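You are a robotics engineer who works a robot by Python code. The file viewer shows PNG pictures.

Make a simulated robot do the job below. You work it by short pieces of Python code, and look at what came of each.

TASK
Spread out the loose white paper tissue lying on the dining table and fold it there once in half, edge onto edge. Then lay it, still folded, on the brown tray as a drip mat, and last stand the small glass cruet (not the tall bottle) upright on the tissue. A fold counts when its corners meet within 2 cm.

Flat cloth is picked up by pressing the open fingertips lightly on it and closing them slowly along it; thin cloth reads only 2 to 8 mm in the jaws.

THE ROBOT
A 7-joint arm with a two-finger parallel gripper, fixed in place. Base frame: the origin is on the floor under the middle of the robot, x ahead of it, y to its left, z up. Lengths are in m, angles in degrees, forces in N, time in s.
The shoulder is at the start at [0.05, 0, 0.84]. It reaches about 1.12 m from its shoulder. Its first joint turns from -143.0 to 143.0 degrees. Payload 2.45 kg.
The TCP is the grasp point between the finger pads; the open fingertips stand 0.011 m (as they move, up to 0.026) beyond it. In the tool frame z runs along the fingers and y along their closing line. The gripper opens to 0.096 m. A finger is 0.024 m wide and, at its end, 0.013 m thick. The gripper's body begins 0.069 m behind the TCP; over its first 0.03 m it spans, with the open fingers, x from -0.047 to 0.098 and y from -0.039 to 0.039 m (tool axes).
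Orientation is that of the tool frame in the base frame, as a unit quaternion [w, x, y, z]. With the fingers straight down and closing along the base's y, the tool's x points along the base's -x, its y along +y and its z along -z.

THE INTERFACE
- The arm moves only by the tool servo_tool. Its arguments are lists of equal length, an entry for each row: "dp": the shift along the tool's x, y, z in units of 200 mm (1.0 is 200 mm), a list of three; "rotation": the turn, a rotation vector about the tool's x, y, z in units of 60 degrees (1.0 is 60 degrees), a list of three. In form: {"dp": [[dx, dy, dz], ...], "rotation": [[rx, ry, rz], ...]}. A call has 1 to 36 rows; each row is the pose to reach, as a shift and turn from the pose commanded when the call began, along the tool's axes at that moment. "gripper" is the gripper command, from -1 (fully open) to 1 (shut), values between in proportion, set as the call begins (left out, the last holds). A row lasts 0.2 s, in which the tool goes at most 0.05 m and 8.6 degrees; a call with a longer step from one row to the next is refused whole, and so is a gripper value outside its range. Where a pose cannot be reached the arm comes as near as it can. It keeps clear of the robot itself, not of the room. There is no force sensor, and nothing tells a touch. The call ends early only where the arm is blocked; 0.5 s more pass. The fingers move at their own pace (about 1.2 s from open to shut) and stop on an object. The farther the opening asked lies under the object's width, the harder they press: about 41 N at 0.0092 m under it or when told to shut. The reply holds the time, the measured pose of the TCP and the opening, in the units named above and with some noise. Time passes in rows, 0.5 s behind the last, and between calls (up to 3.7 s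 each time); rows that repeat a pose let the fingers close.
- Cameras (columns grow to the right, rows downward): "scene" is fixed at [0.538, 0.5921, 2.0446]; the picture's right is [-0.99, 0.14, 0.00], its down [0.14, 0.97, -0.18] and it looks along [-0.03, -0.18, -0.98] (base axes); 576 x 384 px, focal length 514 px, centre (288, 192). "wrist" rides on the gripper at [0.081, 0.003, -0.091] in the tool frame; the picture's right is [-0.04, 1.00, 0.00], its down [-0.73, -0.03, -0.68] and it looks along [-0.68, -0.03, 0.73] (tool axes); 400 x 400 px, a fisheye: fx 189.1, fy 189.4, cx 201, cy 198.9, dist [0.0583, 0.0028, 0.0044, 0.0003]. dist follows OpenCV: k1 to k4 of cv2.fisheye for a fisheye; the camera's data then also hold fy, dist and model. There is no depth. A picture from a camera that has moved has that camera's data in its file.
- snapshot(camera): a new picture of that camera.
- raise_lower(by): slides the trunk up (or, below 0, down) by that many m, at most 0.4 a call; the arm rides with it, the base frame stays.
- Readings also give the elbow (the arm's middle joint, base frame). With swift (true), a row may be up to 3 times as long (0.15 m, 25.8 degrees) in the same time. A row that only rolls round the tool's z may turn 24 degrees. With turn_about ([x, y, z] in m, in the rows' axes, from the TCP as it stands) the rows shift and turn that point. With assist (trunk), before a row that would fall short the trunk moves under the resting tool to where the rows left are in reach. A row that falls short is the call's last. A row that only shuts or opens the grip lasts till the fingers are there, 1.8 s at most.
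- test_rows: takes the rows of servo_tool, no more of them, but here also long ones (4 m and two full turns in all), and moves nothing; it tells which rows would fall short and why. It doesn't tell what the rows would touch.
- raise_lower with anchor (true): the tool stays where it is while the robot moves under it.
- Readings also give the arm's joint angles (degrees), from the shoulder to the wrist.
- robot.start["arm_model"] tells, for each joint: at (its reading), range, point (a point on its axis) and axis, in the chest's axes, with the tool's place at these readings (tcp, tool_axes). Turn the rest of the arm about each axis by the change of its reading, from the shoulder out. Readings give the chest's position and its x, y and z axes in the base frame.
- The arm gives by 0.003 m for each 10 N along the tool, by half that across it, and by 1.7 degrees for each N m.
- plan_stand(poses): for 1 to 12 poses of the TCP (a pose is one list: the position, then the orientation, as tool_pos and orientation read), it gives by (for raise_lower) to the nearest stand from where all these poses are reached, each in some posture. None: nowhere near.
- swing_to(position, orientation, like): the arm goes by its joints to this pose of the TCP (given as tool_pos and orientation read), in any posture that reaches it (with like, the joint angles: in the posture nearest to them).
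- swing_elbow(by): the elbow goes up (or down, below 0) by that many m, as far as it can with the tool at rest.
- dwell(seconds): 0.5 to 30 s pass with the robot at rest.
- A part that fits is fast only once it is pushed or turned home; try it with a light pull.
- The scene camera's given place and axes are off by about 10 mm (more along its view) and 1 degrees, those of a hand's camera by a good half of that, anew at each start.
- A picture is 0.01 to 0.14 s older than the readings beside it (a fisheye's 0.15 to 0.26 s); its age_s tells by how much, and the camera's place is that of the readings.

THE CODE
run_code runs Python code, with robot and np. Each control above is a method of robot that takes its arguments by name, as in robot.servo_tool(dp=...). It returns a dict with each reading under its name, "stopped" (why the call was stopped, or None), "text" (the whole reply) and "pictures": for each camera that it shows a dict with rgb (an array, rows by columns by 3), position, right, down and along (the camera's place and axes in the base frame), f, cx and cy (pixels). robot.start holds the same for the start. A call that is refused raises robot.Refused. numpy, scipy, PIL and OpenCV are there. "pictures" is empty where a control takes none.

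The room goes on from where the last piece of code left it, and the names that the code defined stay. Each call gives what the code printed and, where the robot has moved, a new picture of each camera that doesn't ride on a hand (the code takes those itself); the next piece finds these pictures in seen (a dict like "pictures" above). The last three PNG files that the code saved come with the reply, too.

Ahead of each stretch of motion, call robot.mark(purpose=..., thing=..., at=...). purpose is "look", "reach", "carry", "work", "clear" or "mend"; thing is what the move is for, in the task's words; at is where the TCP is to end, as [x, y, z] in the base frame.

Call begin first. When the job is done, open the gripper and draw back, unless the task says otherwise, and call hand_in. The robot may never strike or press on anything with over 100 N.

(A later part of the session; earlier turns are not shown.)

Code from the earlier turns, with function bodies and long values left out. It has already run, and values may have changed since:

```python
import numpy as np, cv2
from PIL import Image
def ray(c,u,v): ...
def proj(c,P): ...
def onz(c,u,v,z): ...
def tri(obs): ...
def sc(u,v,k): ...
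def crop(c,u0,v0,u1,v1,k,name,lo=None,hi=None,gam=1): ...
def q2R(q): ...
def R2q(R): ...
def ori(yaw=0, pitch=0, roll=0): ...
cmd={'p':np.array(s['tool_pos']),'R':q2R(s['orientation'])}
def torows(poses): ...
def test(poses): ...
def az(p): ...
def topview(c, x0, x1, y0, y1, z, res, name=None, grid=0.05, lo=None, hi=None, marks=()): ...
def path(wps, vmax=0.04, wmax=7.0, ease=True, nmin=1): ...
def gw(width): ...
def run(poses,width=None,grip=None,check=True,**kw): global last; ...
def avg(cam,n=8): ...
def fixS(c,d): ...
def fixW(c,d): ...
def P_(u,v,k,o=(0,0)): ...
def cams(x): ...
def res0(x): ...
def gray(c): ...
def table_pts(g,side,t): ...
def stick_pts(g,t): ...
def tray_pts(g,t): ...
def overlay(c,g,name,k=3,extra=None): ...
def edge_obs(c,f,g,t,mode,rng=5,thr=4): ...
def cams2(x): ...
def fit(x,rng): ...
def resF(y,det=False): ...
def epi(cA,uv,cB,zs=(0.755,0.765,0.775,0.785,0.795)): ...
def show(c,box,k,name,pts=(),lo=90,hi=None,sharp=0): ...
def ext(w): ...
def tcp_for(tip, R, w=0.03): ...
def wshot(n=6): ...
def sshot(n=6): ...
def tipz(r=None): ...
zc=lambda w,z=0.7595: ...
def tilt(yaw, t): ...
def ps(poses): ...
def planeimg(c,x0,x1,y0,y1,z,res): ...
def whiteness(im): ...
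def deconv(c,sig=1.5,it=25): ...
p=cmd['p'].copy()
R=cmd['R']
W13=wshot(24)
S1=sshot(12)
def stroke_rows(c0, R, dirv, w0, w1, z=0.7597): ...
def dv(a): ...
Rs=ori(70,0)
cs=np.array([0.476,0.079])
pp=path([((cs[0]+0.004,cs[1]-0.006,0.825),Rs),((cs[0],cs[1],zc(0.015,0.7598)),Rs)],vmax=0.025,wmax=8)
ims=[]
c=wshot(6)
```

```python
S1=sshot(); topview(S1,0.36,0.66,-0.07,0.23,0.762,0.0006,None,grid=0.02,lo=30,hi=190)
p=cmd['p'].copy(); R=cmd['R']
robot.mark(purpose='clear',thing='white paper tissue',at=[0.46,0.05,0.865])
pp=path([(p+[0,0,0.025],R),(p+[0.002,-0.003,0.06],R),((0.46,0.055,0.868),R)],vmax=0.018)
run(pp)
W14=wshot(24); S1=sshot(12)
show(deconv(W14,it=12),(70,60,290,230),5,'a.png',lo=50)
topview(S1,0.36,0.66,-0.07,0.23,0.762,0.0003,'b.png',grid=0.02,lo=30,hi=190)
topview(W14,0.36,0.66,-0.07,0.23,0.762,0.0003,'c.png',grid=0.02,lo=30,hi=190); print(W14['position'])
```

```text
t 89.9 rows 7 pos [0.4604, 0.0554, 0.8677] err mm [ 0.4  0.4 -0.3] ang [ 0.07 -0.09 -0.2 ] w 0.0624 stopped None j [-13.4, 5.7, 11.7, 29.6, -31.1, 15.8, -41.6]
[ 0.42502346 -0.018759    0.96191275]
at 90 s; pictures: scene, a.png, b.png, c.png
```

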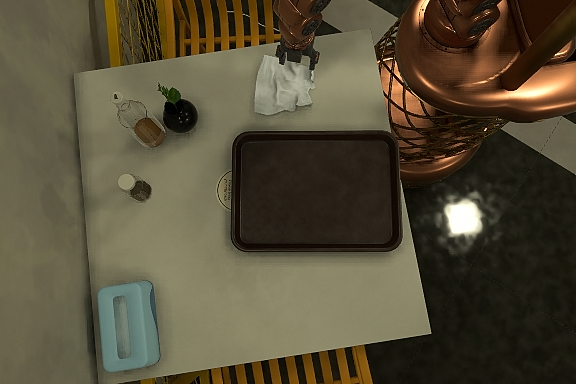

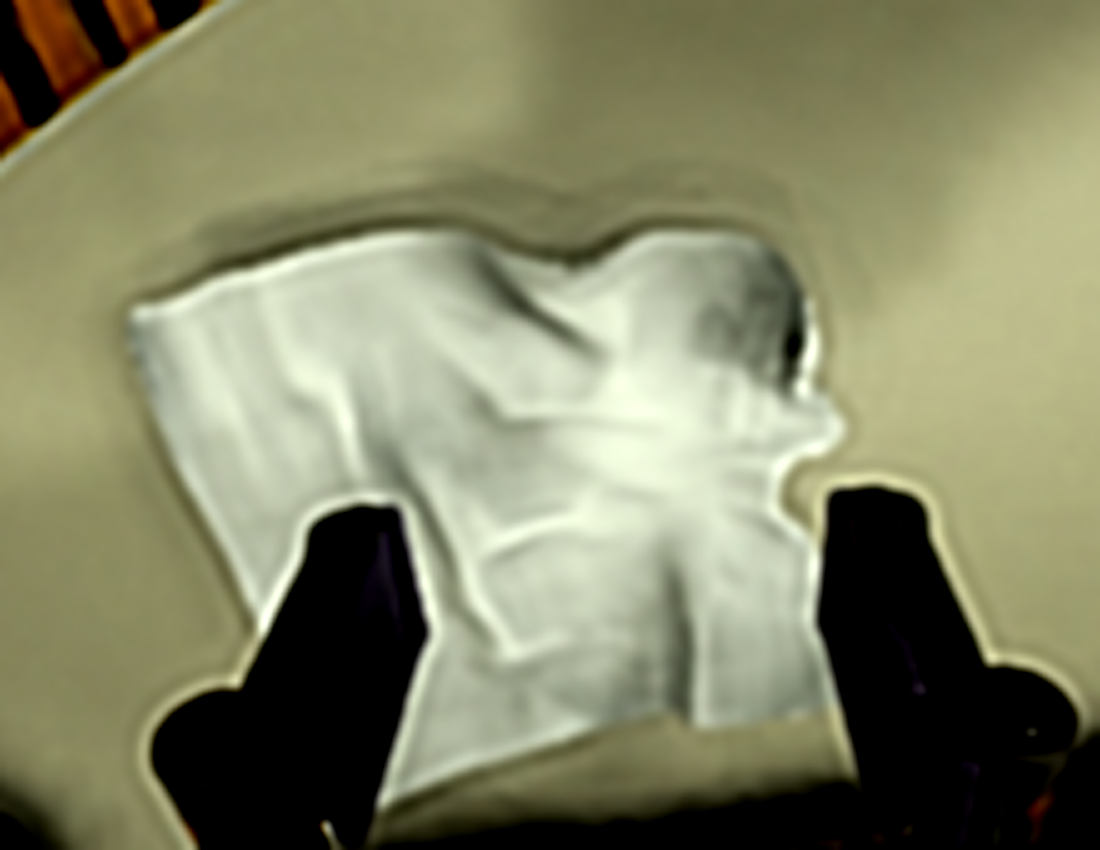

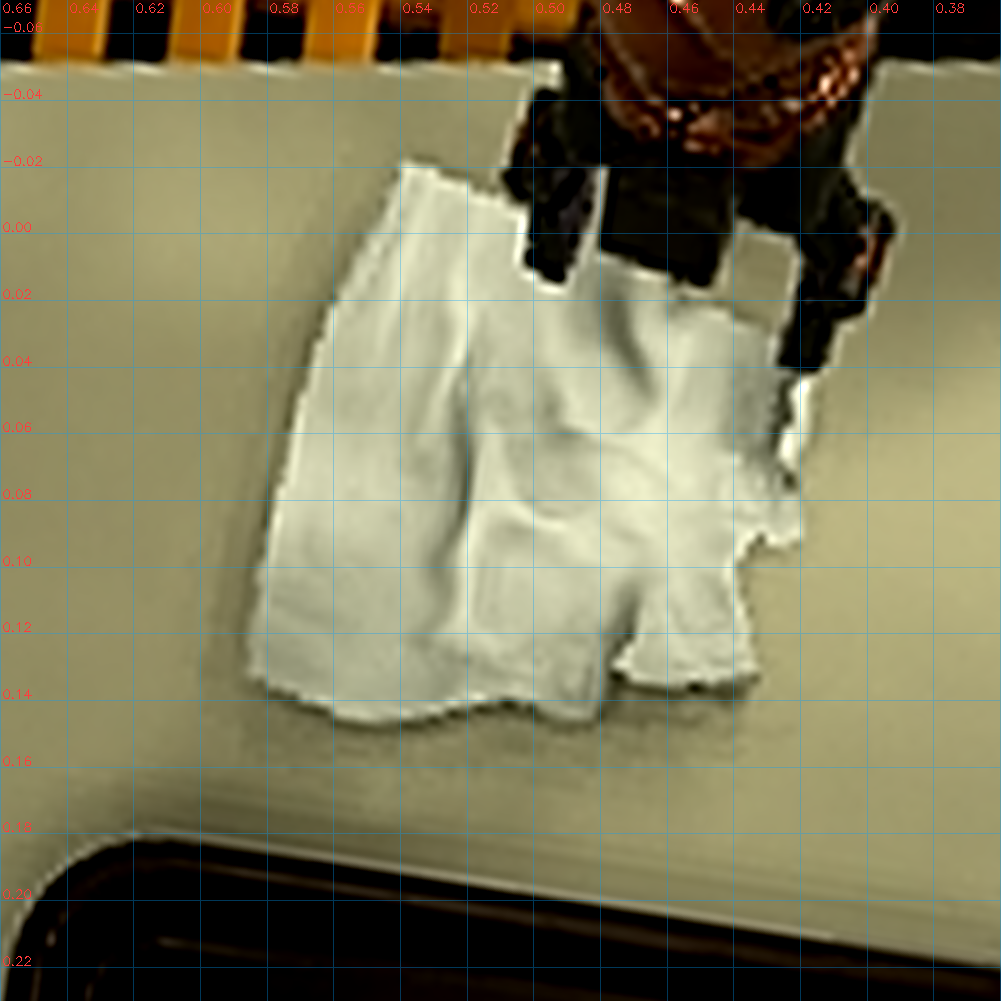

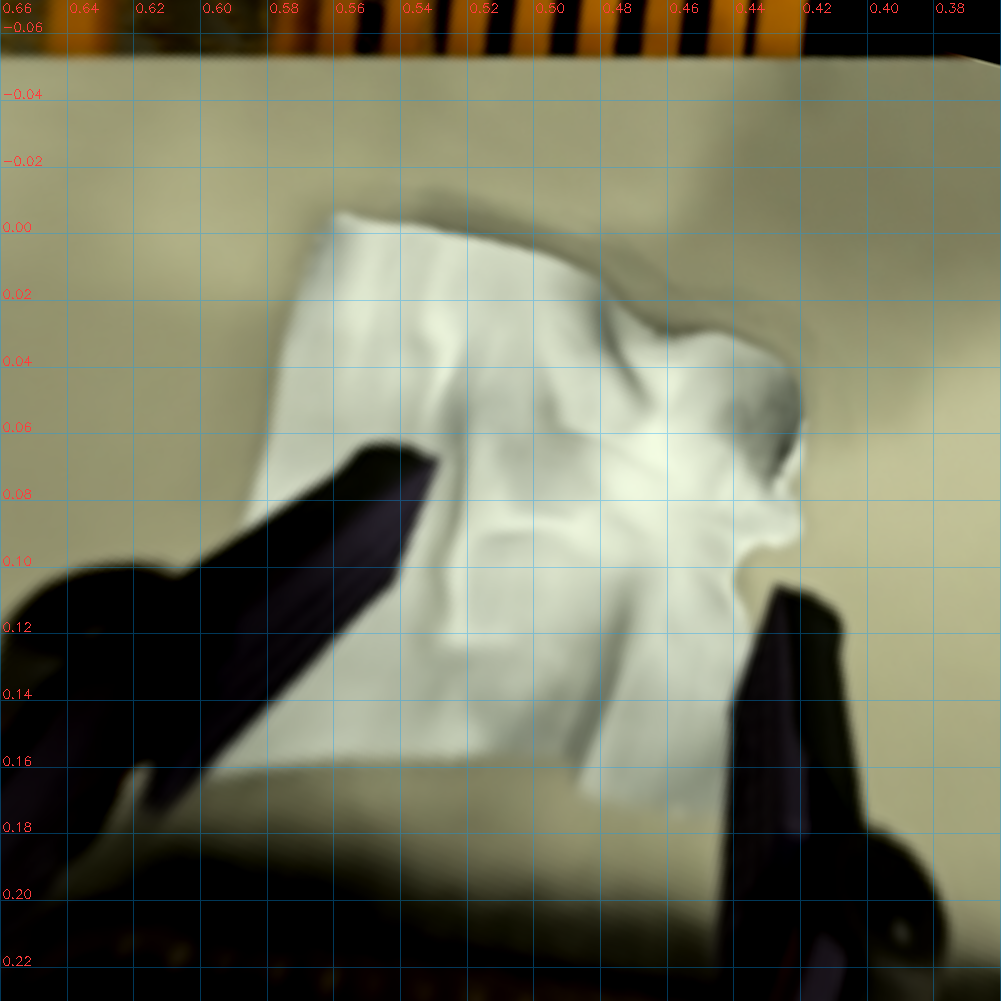

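```python
Rs=ori(76,0); cs=np.array([0.468,0.049])
robot.mark(purpose='work',thing='white paper tissue',at=[cs[0],cs[1],zc(0.015)])
pp=path([((cs[0]+0.003,cs[1],0.825),Rs),((cs[0],cs[1],zc(0.015,0.7604)),Rs)],vmax=0.022,wmax=8)
run(pp,width=0.015)
ims=[]; c=wshot(6); ims.append(show(c,(60,40,340,240),3.2,None,lo=40,hi=200)); print(tipz()[:,2])
run(stroke_rows(cs,Rs,dv(166),0.015,0.04,0.7602),width=0.04); c=wshot(6); print(tipz()[:,2]); ims.append(show(c,(60,40,340,240),3.2,None,lo=40,hi=200))
Image.fromarray(np.vstack(ims)).save('a.png')
topview(c,0.36,0.66,-0.07,0.23,0.762,0.0003,'c.png',grid=0.02,lo=30,hi=190)
```

```text
t 91.3 rows 5 pos [0.4679, 0.0503, 0.7866] err mm [-0.1  1.3  0.3] ang [-0.09 -0.07  0.1 ] w 0.0149 stopped None j [-11.0, 9.1, 10.2, 30.6, -34.4, 11.1, -45.0]
[0.7607 0.7608 0.7607 0.7607]
t 92.3 rows 2 pos [0.4553, 0.0526, 0.785] err mm [-0.6  0.6 -0.6] ang [-0.04 -0.32  0.03] w 0.0404 stopped None j [-10.7, 8.7, 9.3, 31.5, -34.0, 10.3, -43.9]
[0.7598 0.7597 0.7595 0.7595]
at 93 s; pictures: scene, a.png, c.png
```

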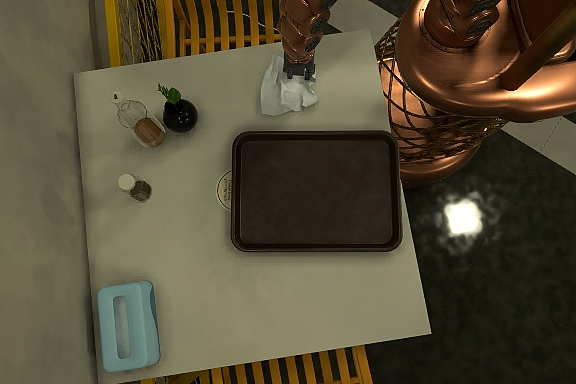

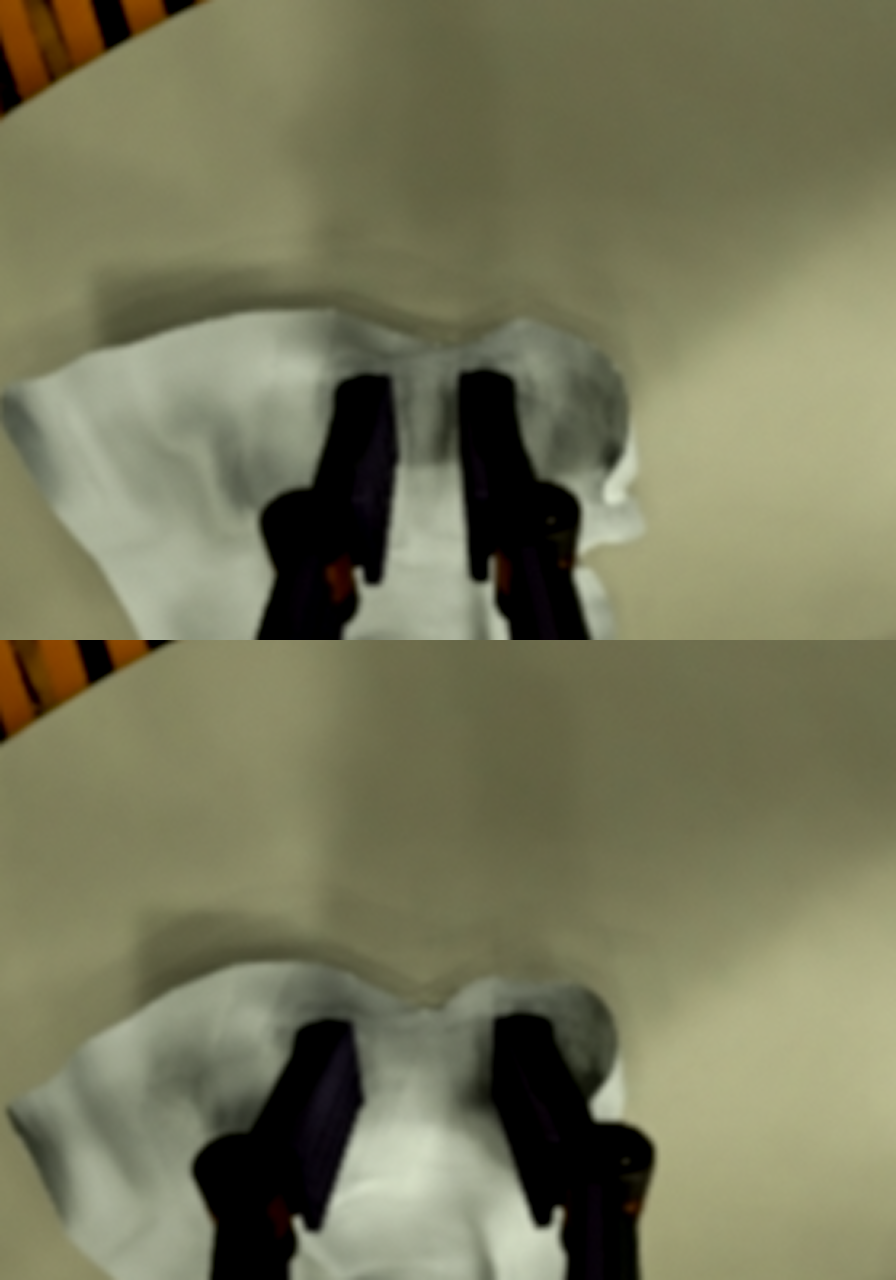

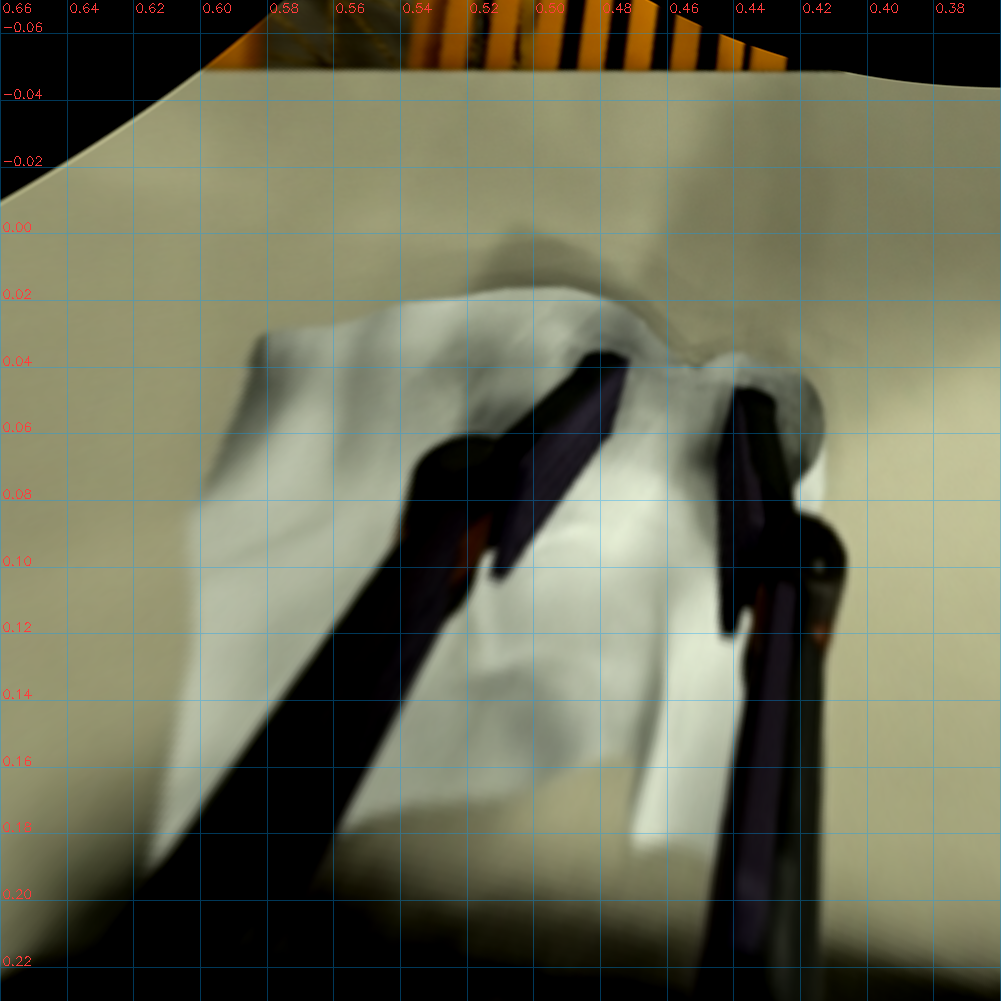

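```python
Rs2=ori(76,0,2.2); c0=cmd['p'][:2].copy()
def stroke2(c0,R,dirv,w0,w1,za=0.7588):
    # holding fingertip at height za, the other glides a little higher (R is rolled)
    rows=[];k=0; tip0=None
    while True:
        k+=1; wa=min(w1,w0+0.08*(0.2*k+0.14)); wz=min(w1,w0+0.08*(0.2*k+0.05))
        q=np.array(c0)+np.array(dirv)*(wa-w0)/2
        low=min(R.apply([0,sy*(wz/2+0.006),ext(wz)])[2] for sy in(-1,1))
        rows.append(((q[0],q[1],za-low),R))
        if wz>=w1: break
    return rows
run(stroke2(c0,Rs2,dv(166),0.04,0.082),width=0.082); c=wshot(6); print(tipz()[:,2])
show(c,(20,40,380,260),3,'a.png',lo=30,hi=200)
S1=sshot(); topview(S1,0.36,0.66,-0.07,0.23,0.762,0.0003,'b.png',grid=0.02,lo=30,hi=190)
topview(c,0.36,0.66,-0.07,0.23,0.762,0.0003,'c.png',grid=0.02,lo=30,hi=190)
```

```text
t 93.6 rows 3 pos [0.4354, 0.0588, 0.778] err mm [-0.1  1.7  0.3] ang [-0.25 -0.45 -0.06] w 0.0827 stopped None j [-10.9, 8.7, 9.2, 32.1, -33.5, 10.1, -43.2]
[0.7599 0.76   0.7624 0.7624]
at 94 s; pictures: scene, a.png, b.png, c.png
```

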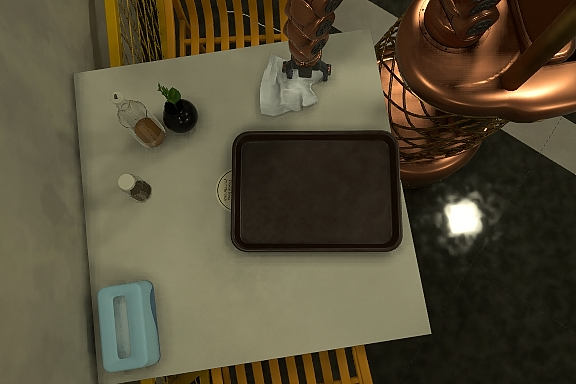

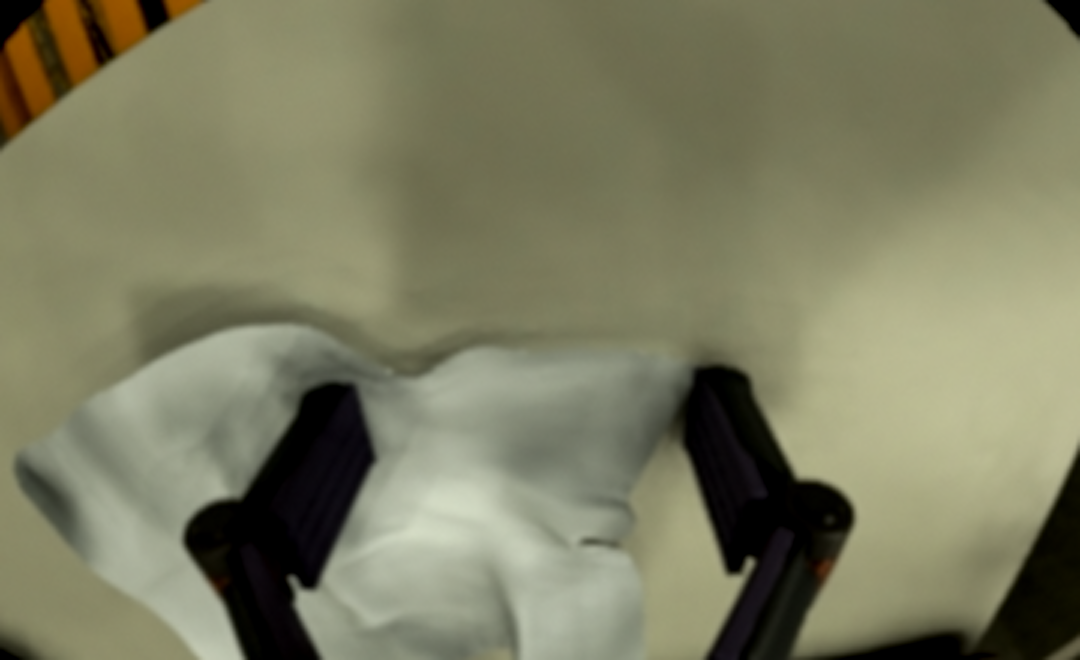

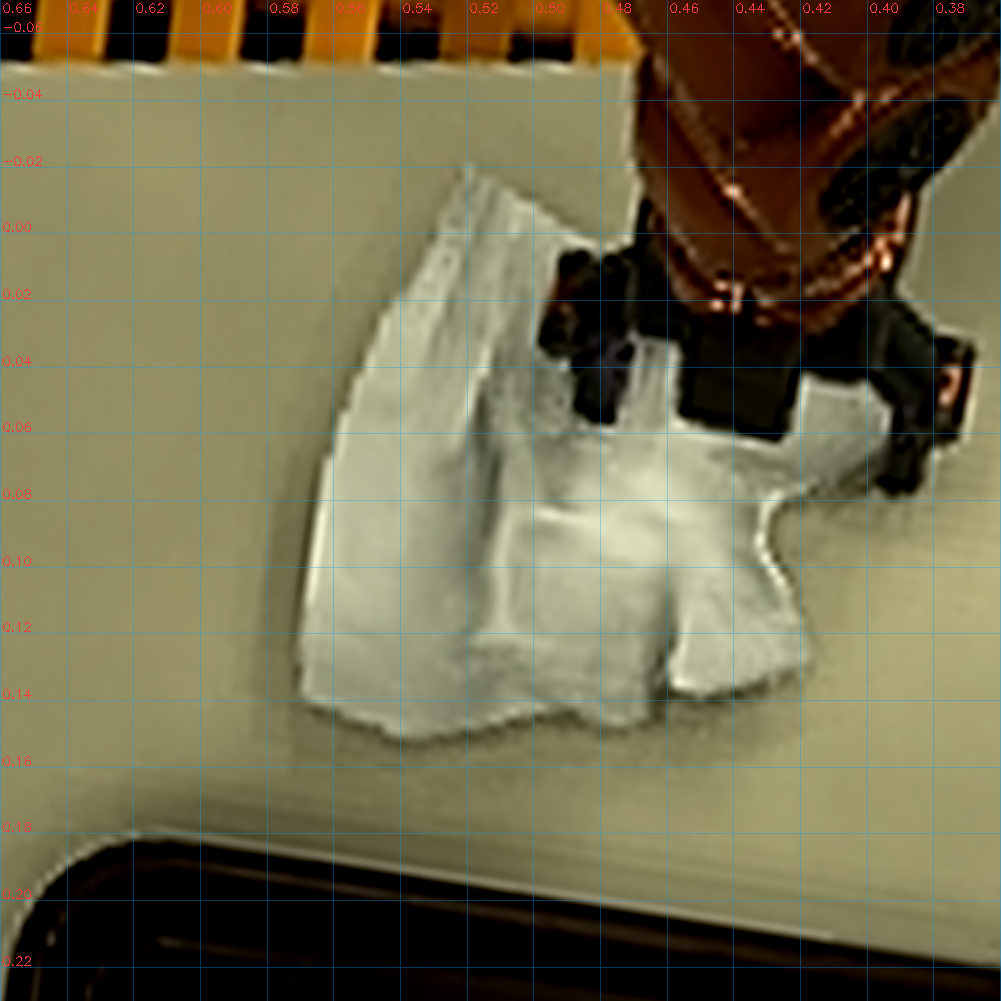

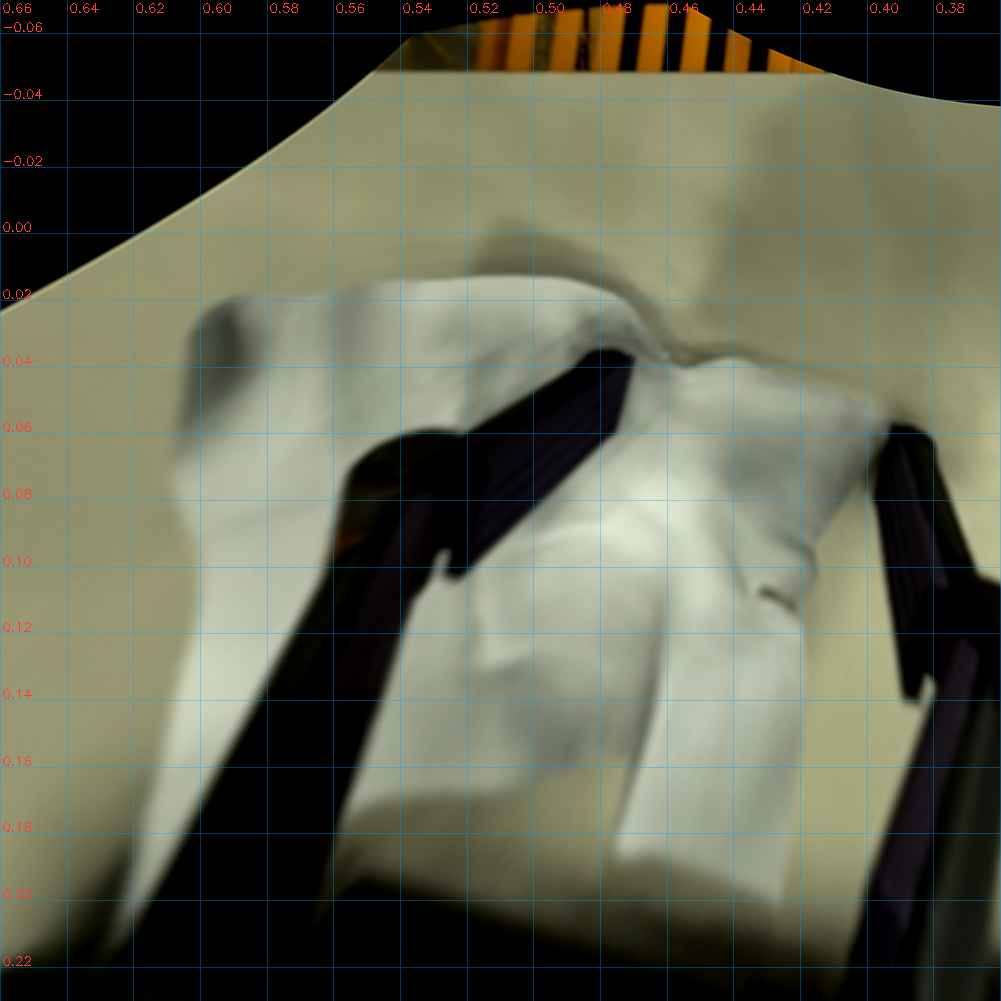

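```python
p=cmd['p'].copy(); R=cmd['R']
robot.mark(purpose='clear',thing='white paper tissue',at=[0.45,0.07,0.872])
pp=path([(p+[0,0,0.025],R),(p+[0.002,0,0.06],R),((0.45,0.065,0.875),ori(70,0))],vmax=0.018)
run(pp)
def look(n=16,box=(70,60,290,230),reg=(0.36,0.66,-0.07,0.23),z=0.762):
    global W,S1
    W=wshot(n); S1=sshot(10)
    show(deconv(W,it=10),box,5,'a.png',lo=50)
    a=topview(S1,*reg,z,0.0003,'b.png',grid=0.02,lo=30,hi=190)
    b=topview(W,*reg,z,0.0003,'c.png',grid=0.02,lo=30,hi=190); print('cam',W['position'].round(3))
look()
```

```text
t 95.7 rows 7 pos [0.4494, 0.0657, 0.8725] err mm [-0.6  0.7 -2.5] ang [-0.16  0.03  0.05] w 0.0826 stopped None j [-14.7, 5.2, 11.1, 29.9, -29.8, 15.9, -40.5]
cam [ 0.414 -0.008  0.968]
at 96 s; pictures: scene, a.png, b.png, c.png
```

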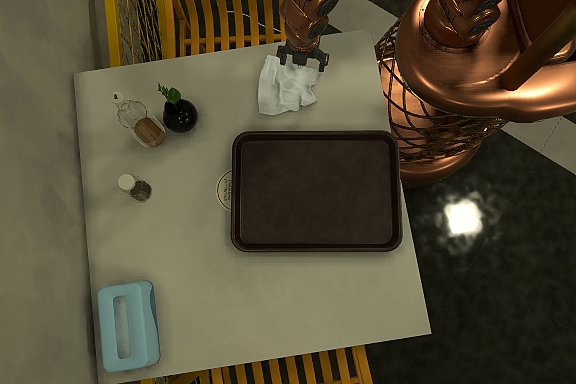

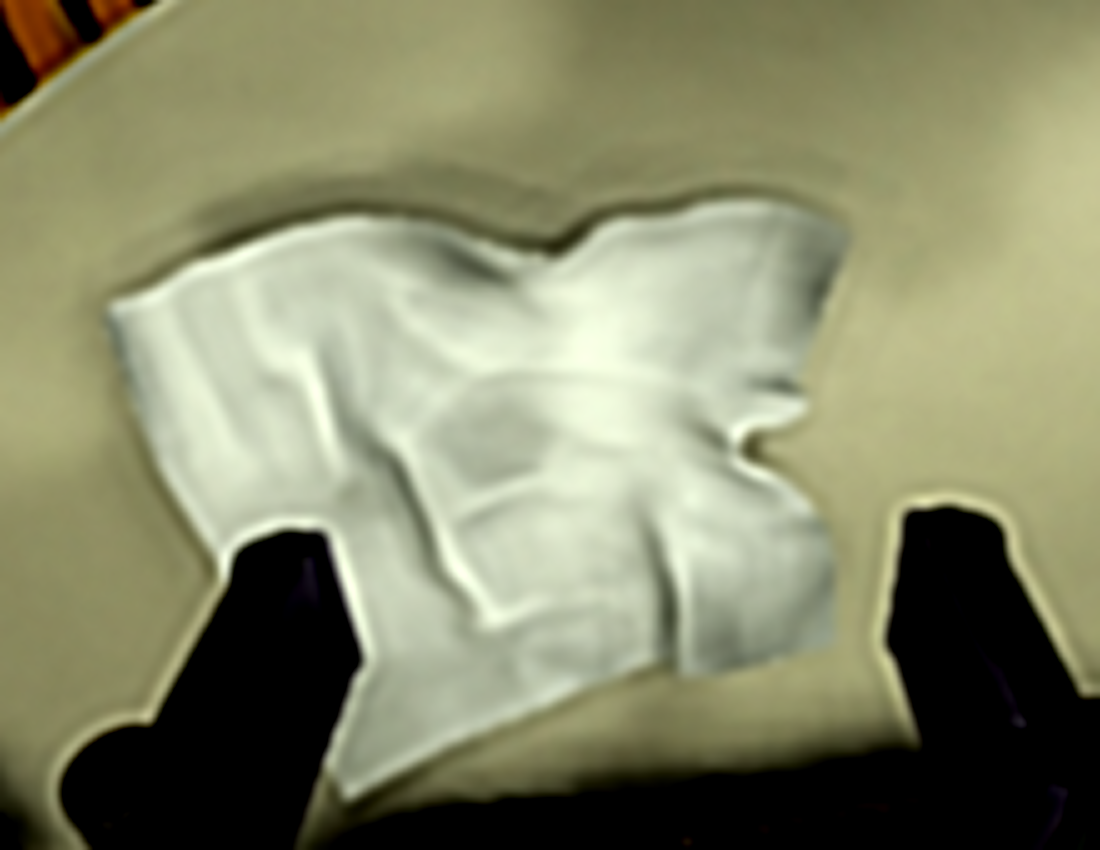

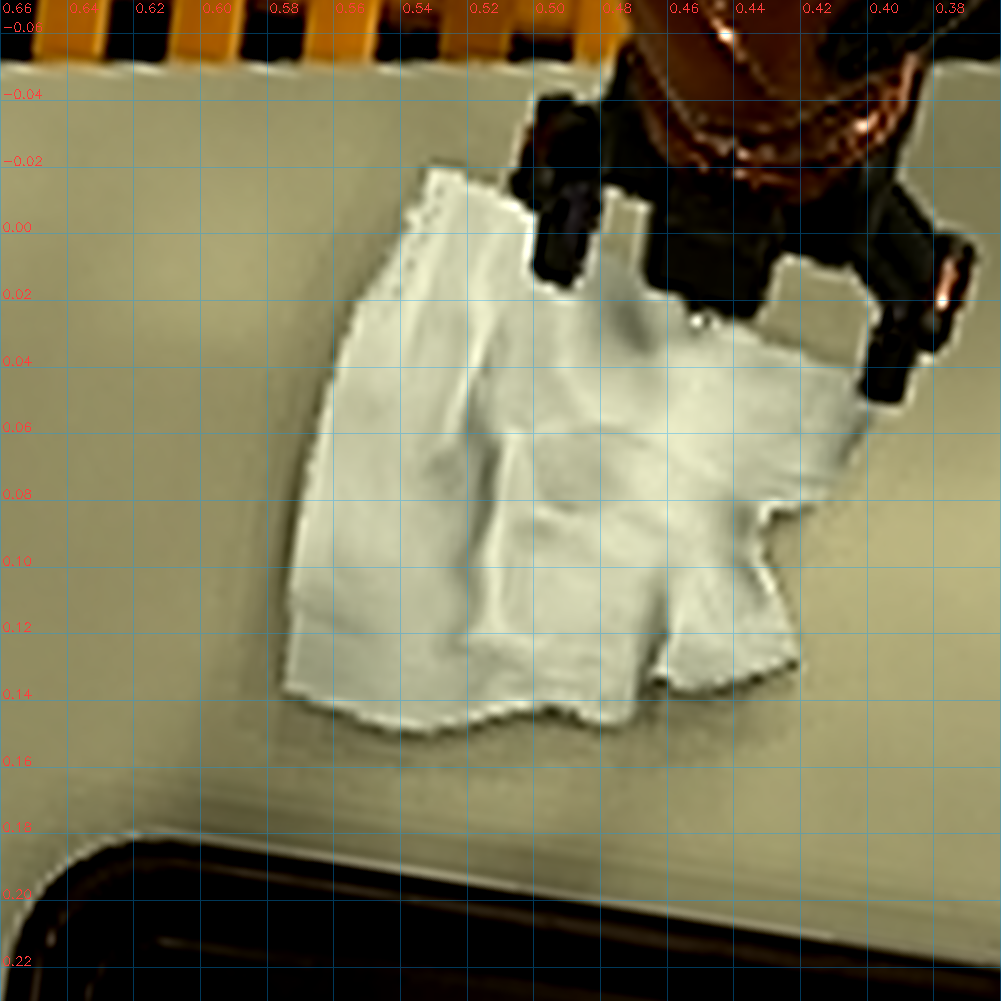

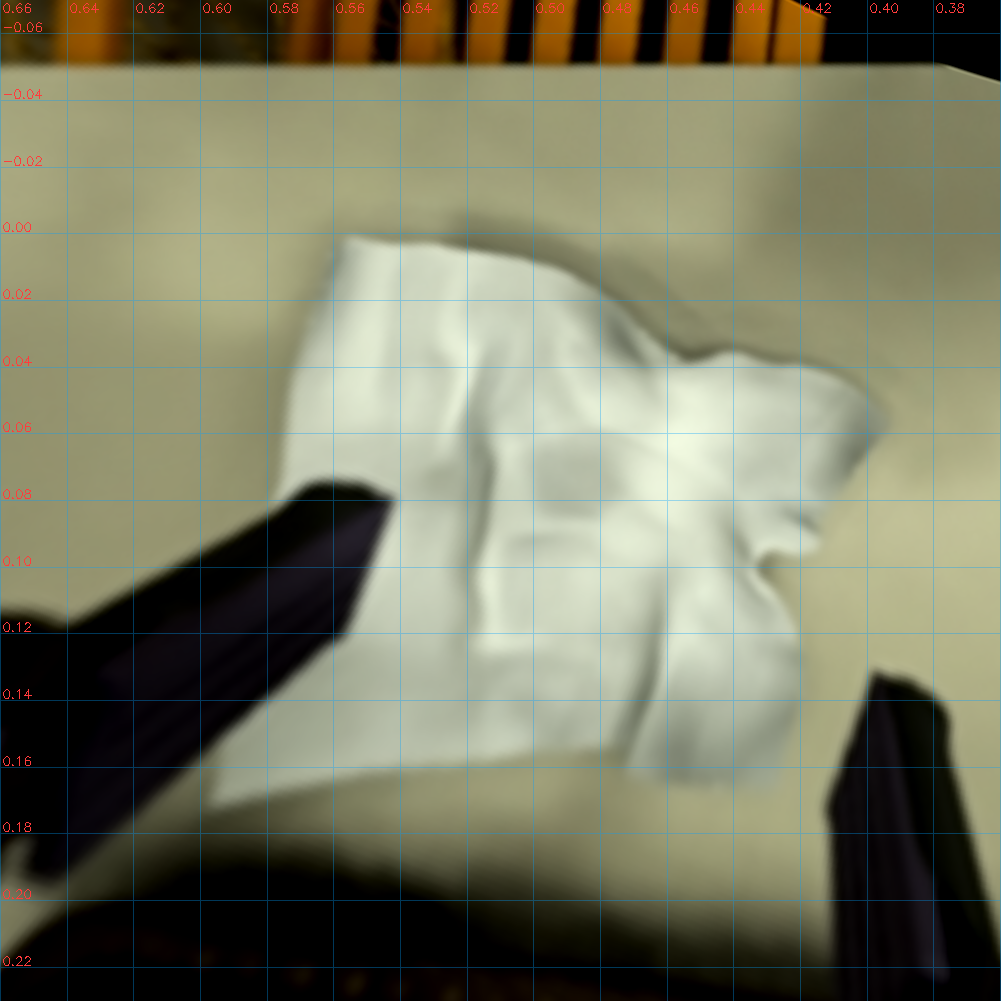

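```python
def spose(anchor,ang,w,za,side=1,gap=0.0027):
    # anchor: middle of the holding fingertip; ang: stroke heading; side=+1: the +y finger glides
    roll=min(4.0,np.degrees(np.arcsin(gap/(w+0.013))))
    R=ori(ang-90*side,0,roll*side)
    a=R.apply([0,-side*(w/2+0.0065),ext(w)]); return (np.array([anchor[0]-a[0],anchor[1]-a[1],za-a[2]]),R)
def stroke(anchor,ang,w0,w1,za=0.7592,side=1,gap=0.0027):
    rows=[];k=0
    while True:
        k+=1; wa=min(w1,w0+0.08*(0.2*k+0.14)); wz=min(w1,w0+0.08*(0.2*k+0.05))
        p,R=spose(anchor,ang,wa,za,side,gap); p[2]=spose(anchor,ang,wz,za,side,gap)[0][2]
        rows.append((p,R))
        if wz>=w1: break
    return rows
an=(0.449,0.078); ang=106
p0,R_=spose(an,ang,0.015,0.7594)
robot.mark(purpose='work',thing='white paper tissue',at=p0.tolist())
pp=path([(p0+[0.002,-0.006,0.045],R_),(p0,R_)],vmax=0.022,wmax=8)
print(test(pp+stroke(an,ang,0.015,0.088))['text'])
run(pp,width=0.015)
ims=[]; c=wshot(6); ims.append(show(c,(40,40,380,240),2.8,None,lo=40,hi=200)); print(tipz()[:,2])
run(stroke(an,ang,0.015,0.088),width=0.088); c=wshot(6); print(tipz()[:,2]); ims.append(show(c,(40,40,380,240),2.8,None,lo=40,hi=200))
Image.fromarray(np.vstack(ims)).save('a.png')
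S1=sshot(); topview(S1,0.36,0.66,-0.07,0.23,0.762,0.0003,'b.png',grid=0.02,lo=30,hi=190)
topview(c,0.36,0.66,-0.07,0.23,0.762,0.0003,'c.png',grid=0.02,lo=30,hi=190)
```

```text
every row is in reach
t 98.5 rows 12 pos [0.444, 0.0909, 0.7872] err mm [-1.6  1.2  1. ] ang [-0.54  0.06 -0.12] w 0.015 stopped None j [-11.8, 8.8, 3.7, 31.5, -6.6, 9.5, -1.4]
[0.7609 0.761  0.7618 0.7619]
t 104.5 rows 5 pos [0.4337, 0.1256, 0.776] err mm [-1.5 -0.6  1. ] ang [-0.47 -0.16 -0.13] w 0.088 stopped None j [-17.8, 9.2, 1.3, 31.9, -2.9, 8.3, 3.4]
[0.7607 0.7607 0.7623 0.7623]
at 105 s; pictures: scene, a.png, b.png, c.png
```

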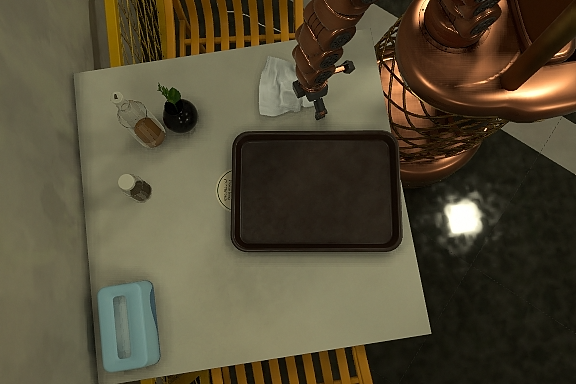

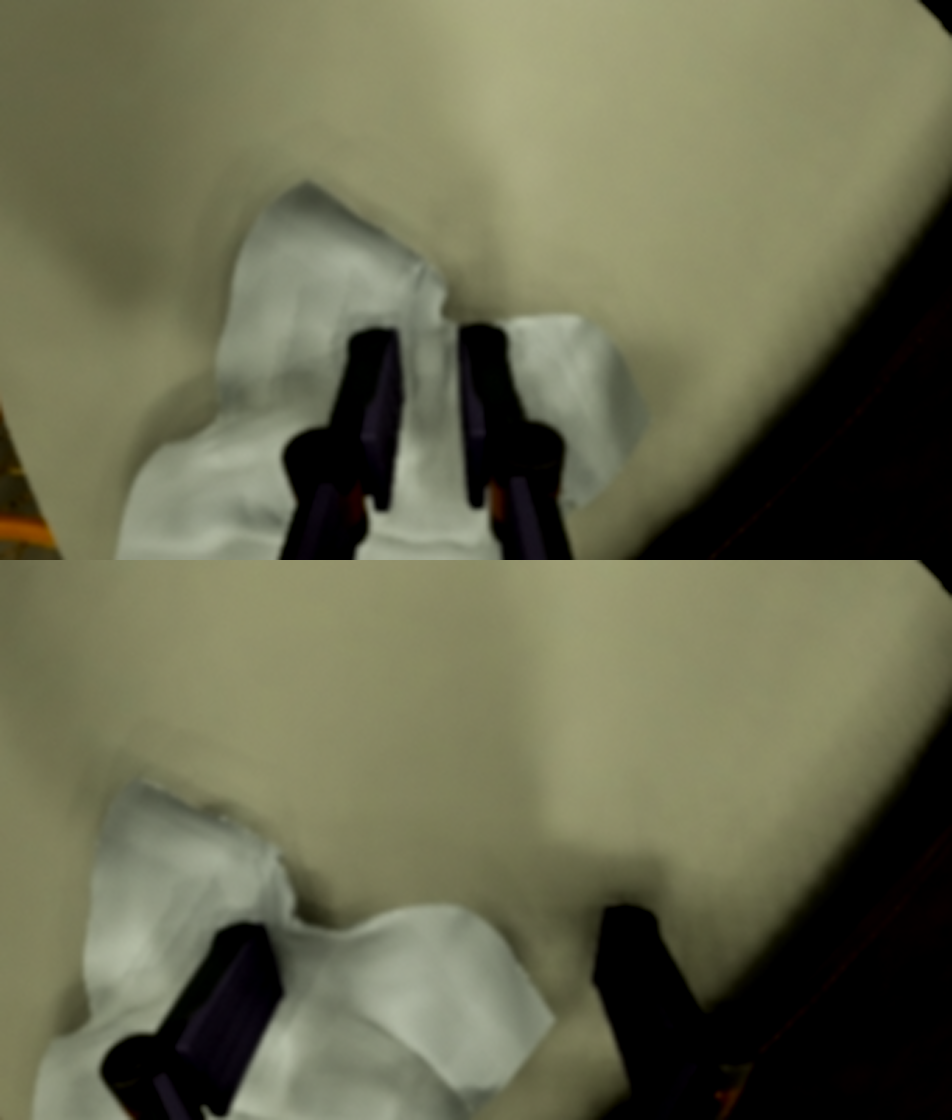

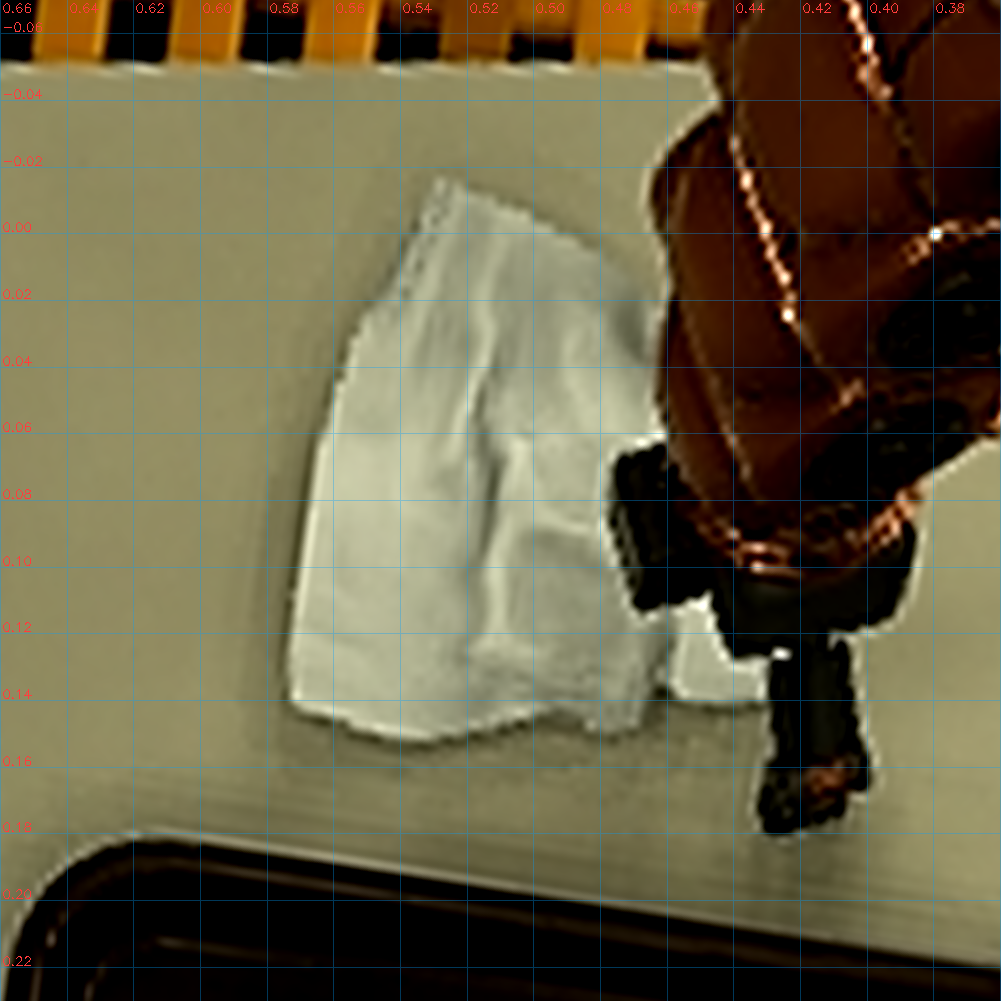

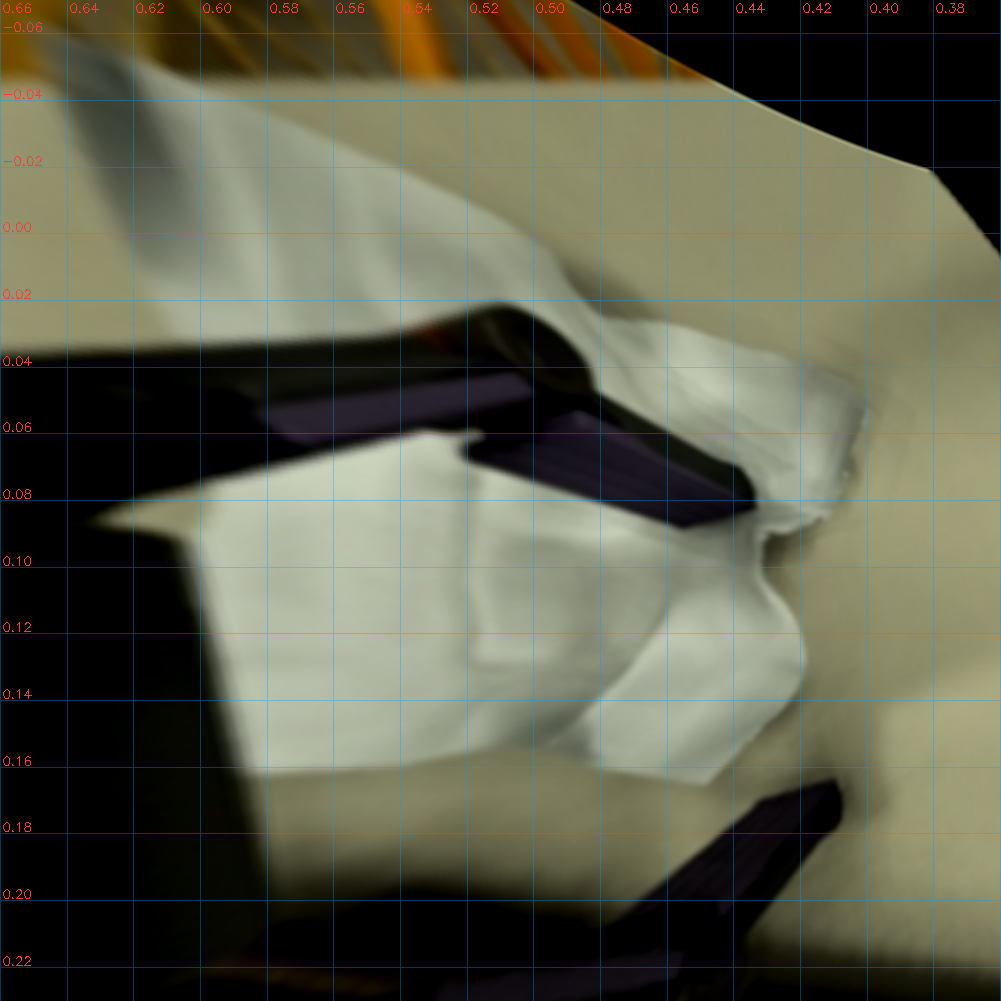

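```python
p=cmd['p'].copy(); R=cmd['R']
robot.mark(purpose='work',thing='white paper tissue',at=[0.422,0.10,0.78])
run([(p+[0,0,dz],R) for dz in (0.005,0.014,0.028)])
pp=path([(p+[0,0,0.055],R),((0.424,0.10,0.84),ori(-14,0))],vmax=0.02)
run(pp,width=0.069)
look(box=(80,80,320,250))
```

```text
t 106.1 rows 3 pos [0.4331, 0.1282, 0.8026] err mm [-2.1  2.  -0.4] ang [ 0.   -0.21 -0.13] w 0.0879 stopped None j [-17.9, 8.0, 1.6, 31.6, -3.0, 9.9, 3.2]
t 108.2 rows 8 pos [0.4233, 0.1005, 0.8381] err mm [-0.7  0.5 -1.9] ang [ 0.1  -0.13 -0.01] w 0.0682 stopped None j [-14.1, 5.8, -2.7, 31.9, 9.3, 11.7, 22.2]
cam [0.346 0.128 0.934]
at 108 s; pictures: scene, a.png, b.png, c.png
```

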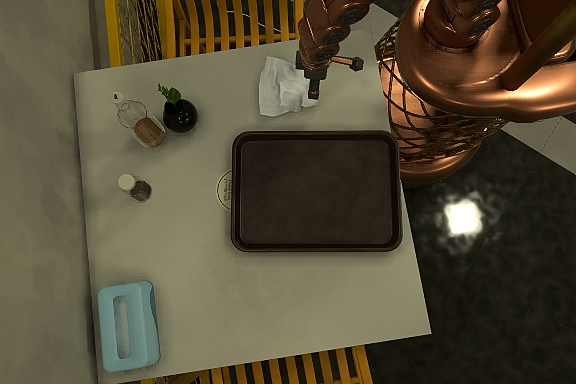

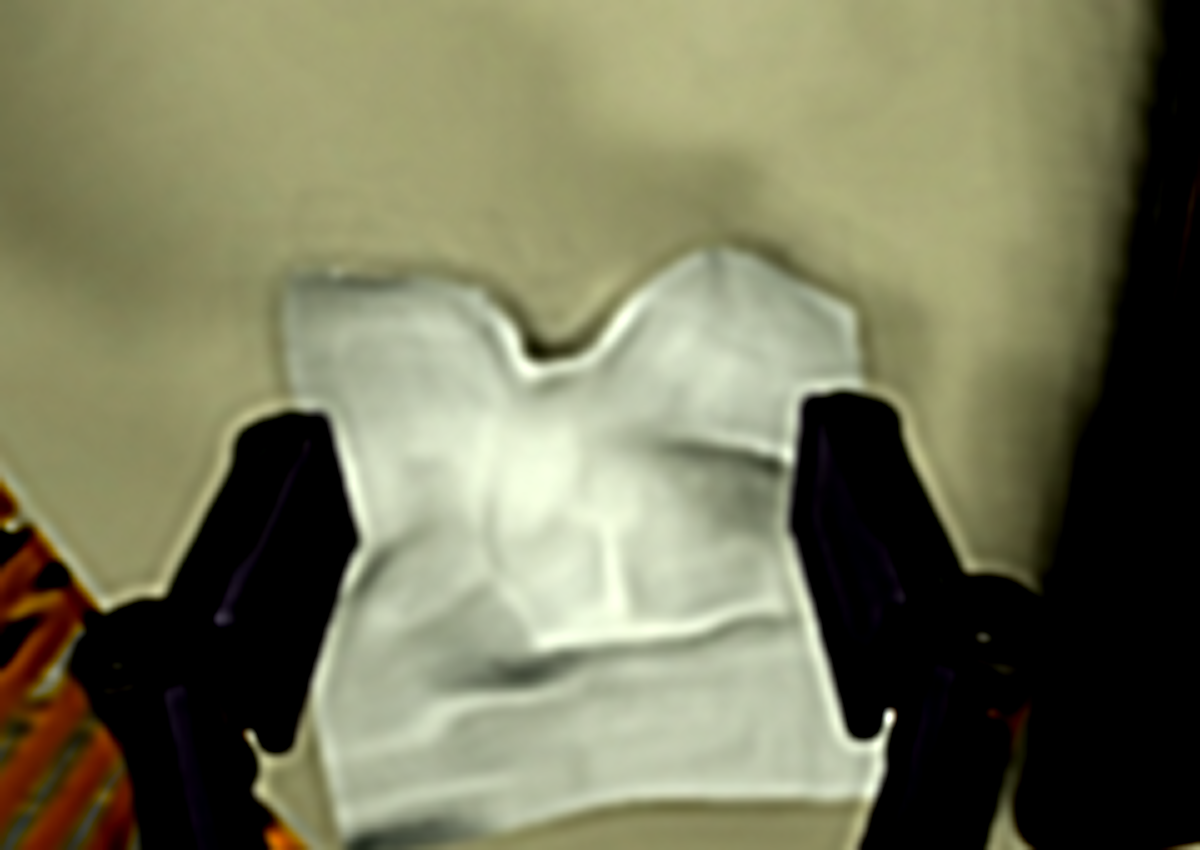

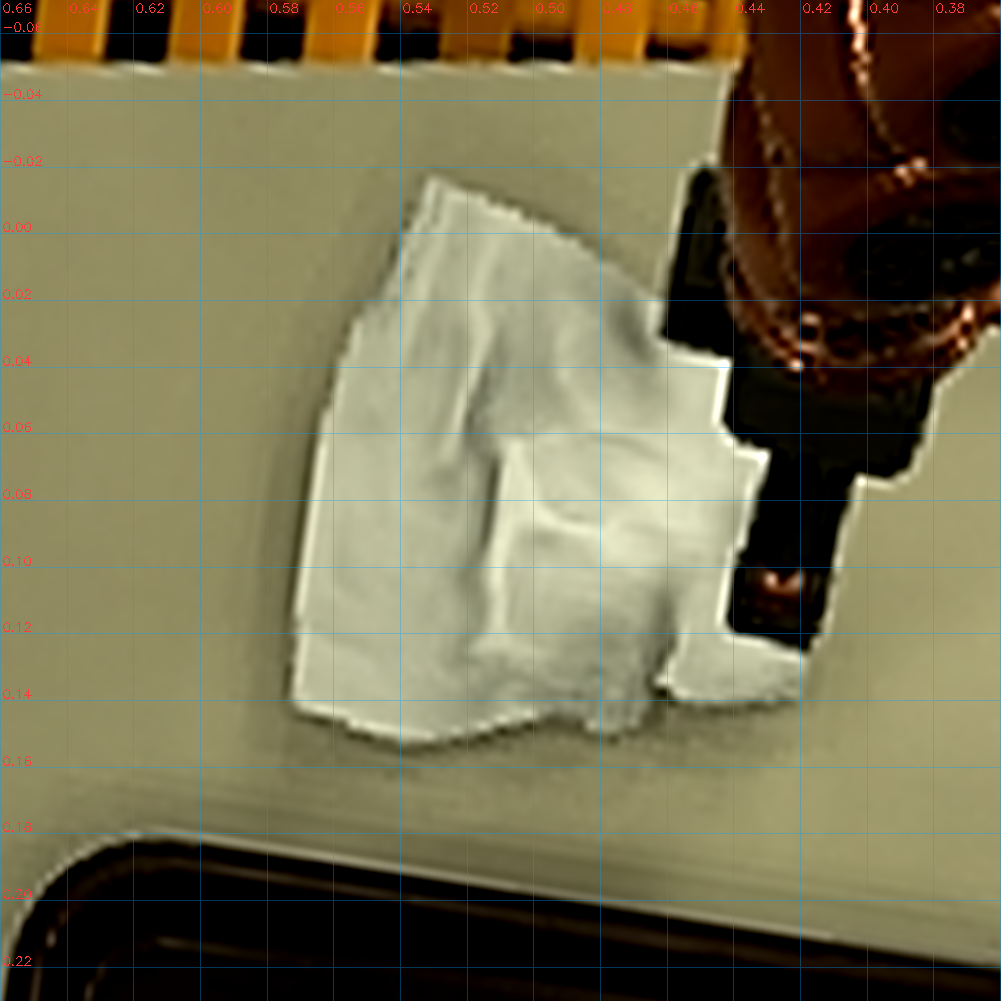

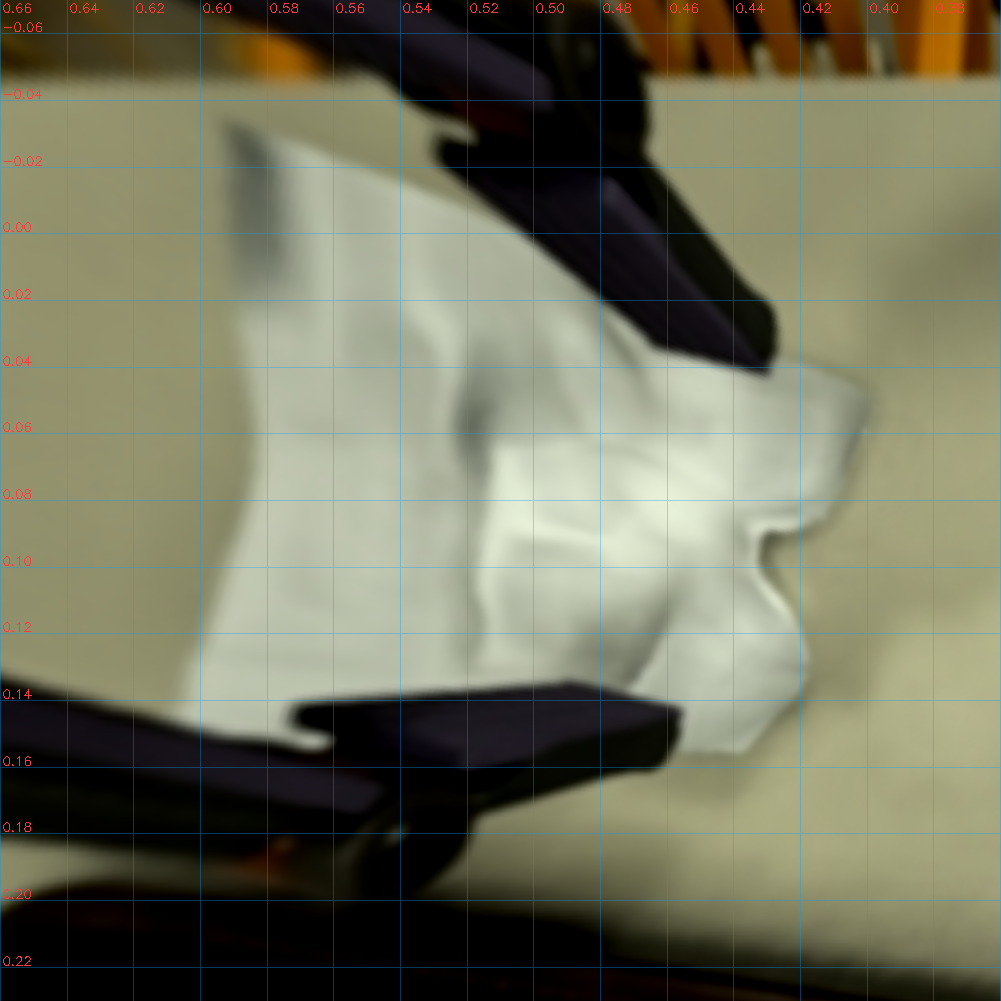

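```python
Rs=ori(-13,0); cs=np.array([0.4235,0.098])
pp=path([((cs[0],cs[1],zc(0.06,0.7597)),Rs)],vmax=0.016)
run(pp,width=0.06)
ims=[]; c=wshot(6); ims.append(show(c,(40,60,380,260),2.8,None,lo=40,hi=200)); print(tipz()[:,2])
run([((cs[0],cs[1],zc(w_,0.7593)),Rs) for w_ in (0.075,0.088,0.095,0.096)],grip=-1); c=wshot(6); print(tipz()[:,2]); ims.append(show(c,(40,60,380,260),2.8,None,lo=40,hi=200))
Image.fromarray(np.vstack(ims)).save('a.png')
S1=sshot(); topview(S1,0.36,0.66,-0.07,0.23,0.762,0.0003,'b.png',grid=0.02,lo=30,hi=190)
topview(c,0.36,0.66,-0.07,0.23,0.762,0.0003,'c.png',grid=0.02,lo=30,hi=190)
```

```text
t 109.6 rows 5 pos [0.4233, 0.0998, 0.7846] err mm [-0.2  1.8  1.7] ang [0.01 0.11 0.03] w 0.0597 stopped None j [-14.3, 8.2, -2.0, 32.8, 8.8, 8.2, 21.0]
[0.7613 0.7614 0.7613 0.7614]
t 110.9 rows 4 pos [0.4238, 0.0978, 0.77] err mm [ 0.3 -0.2 -0.3] ang [ 0.11 -0.01  0.03] w 0.0972 stopped None j [-14.2, 8.8, -1.7, 33.0, 8.7, 7.3, 20.7]
[0.7589 0.7589 0.7591 0.7591]
at 111 s; pictures: scene, a.png, b.png, c.png
```

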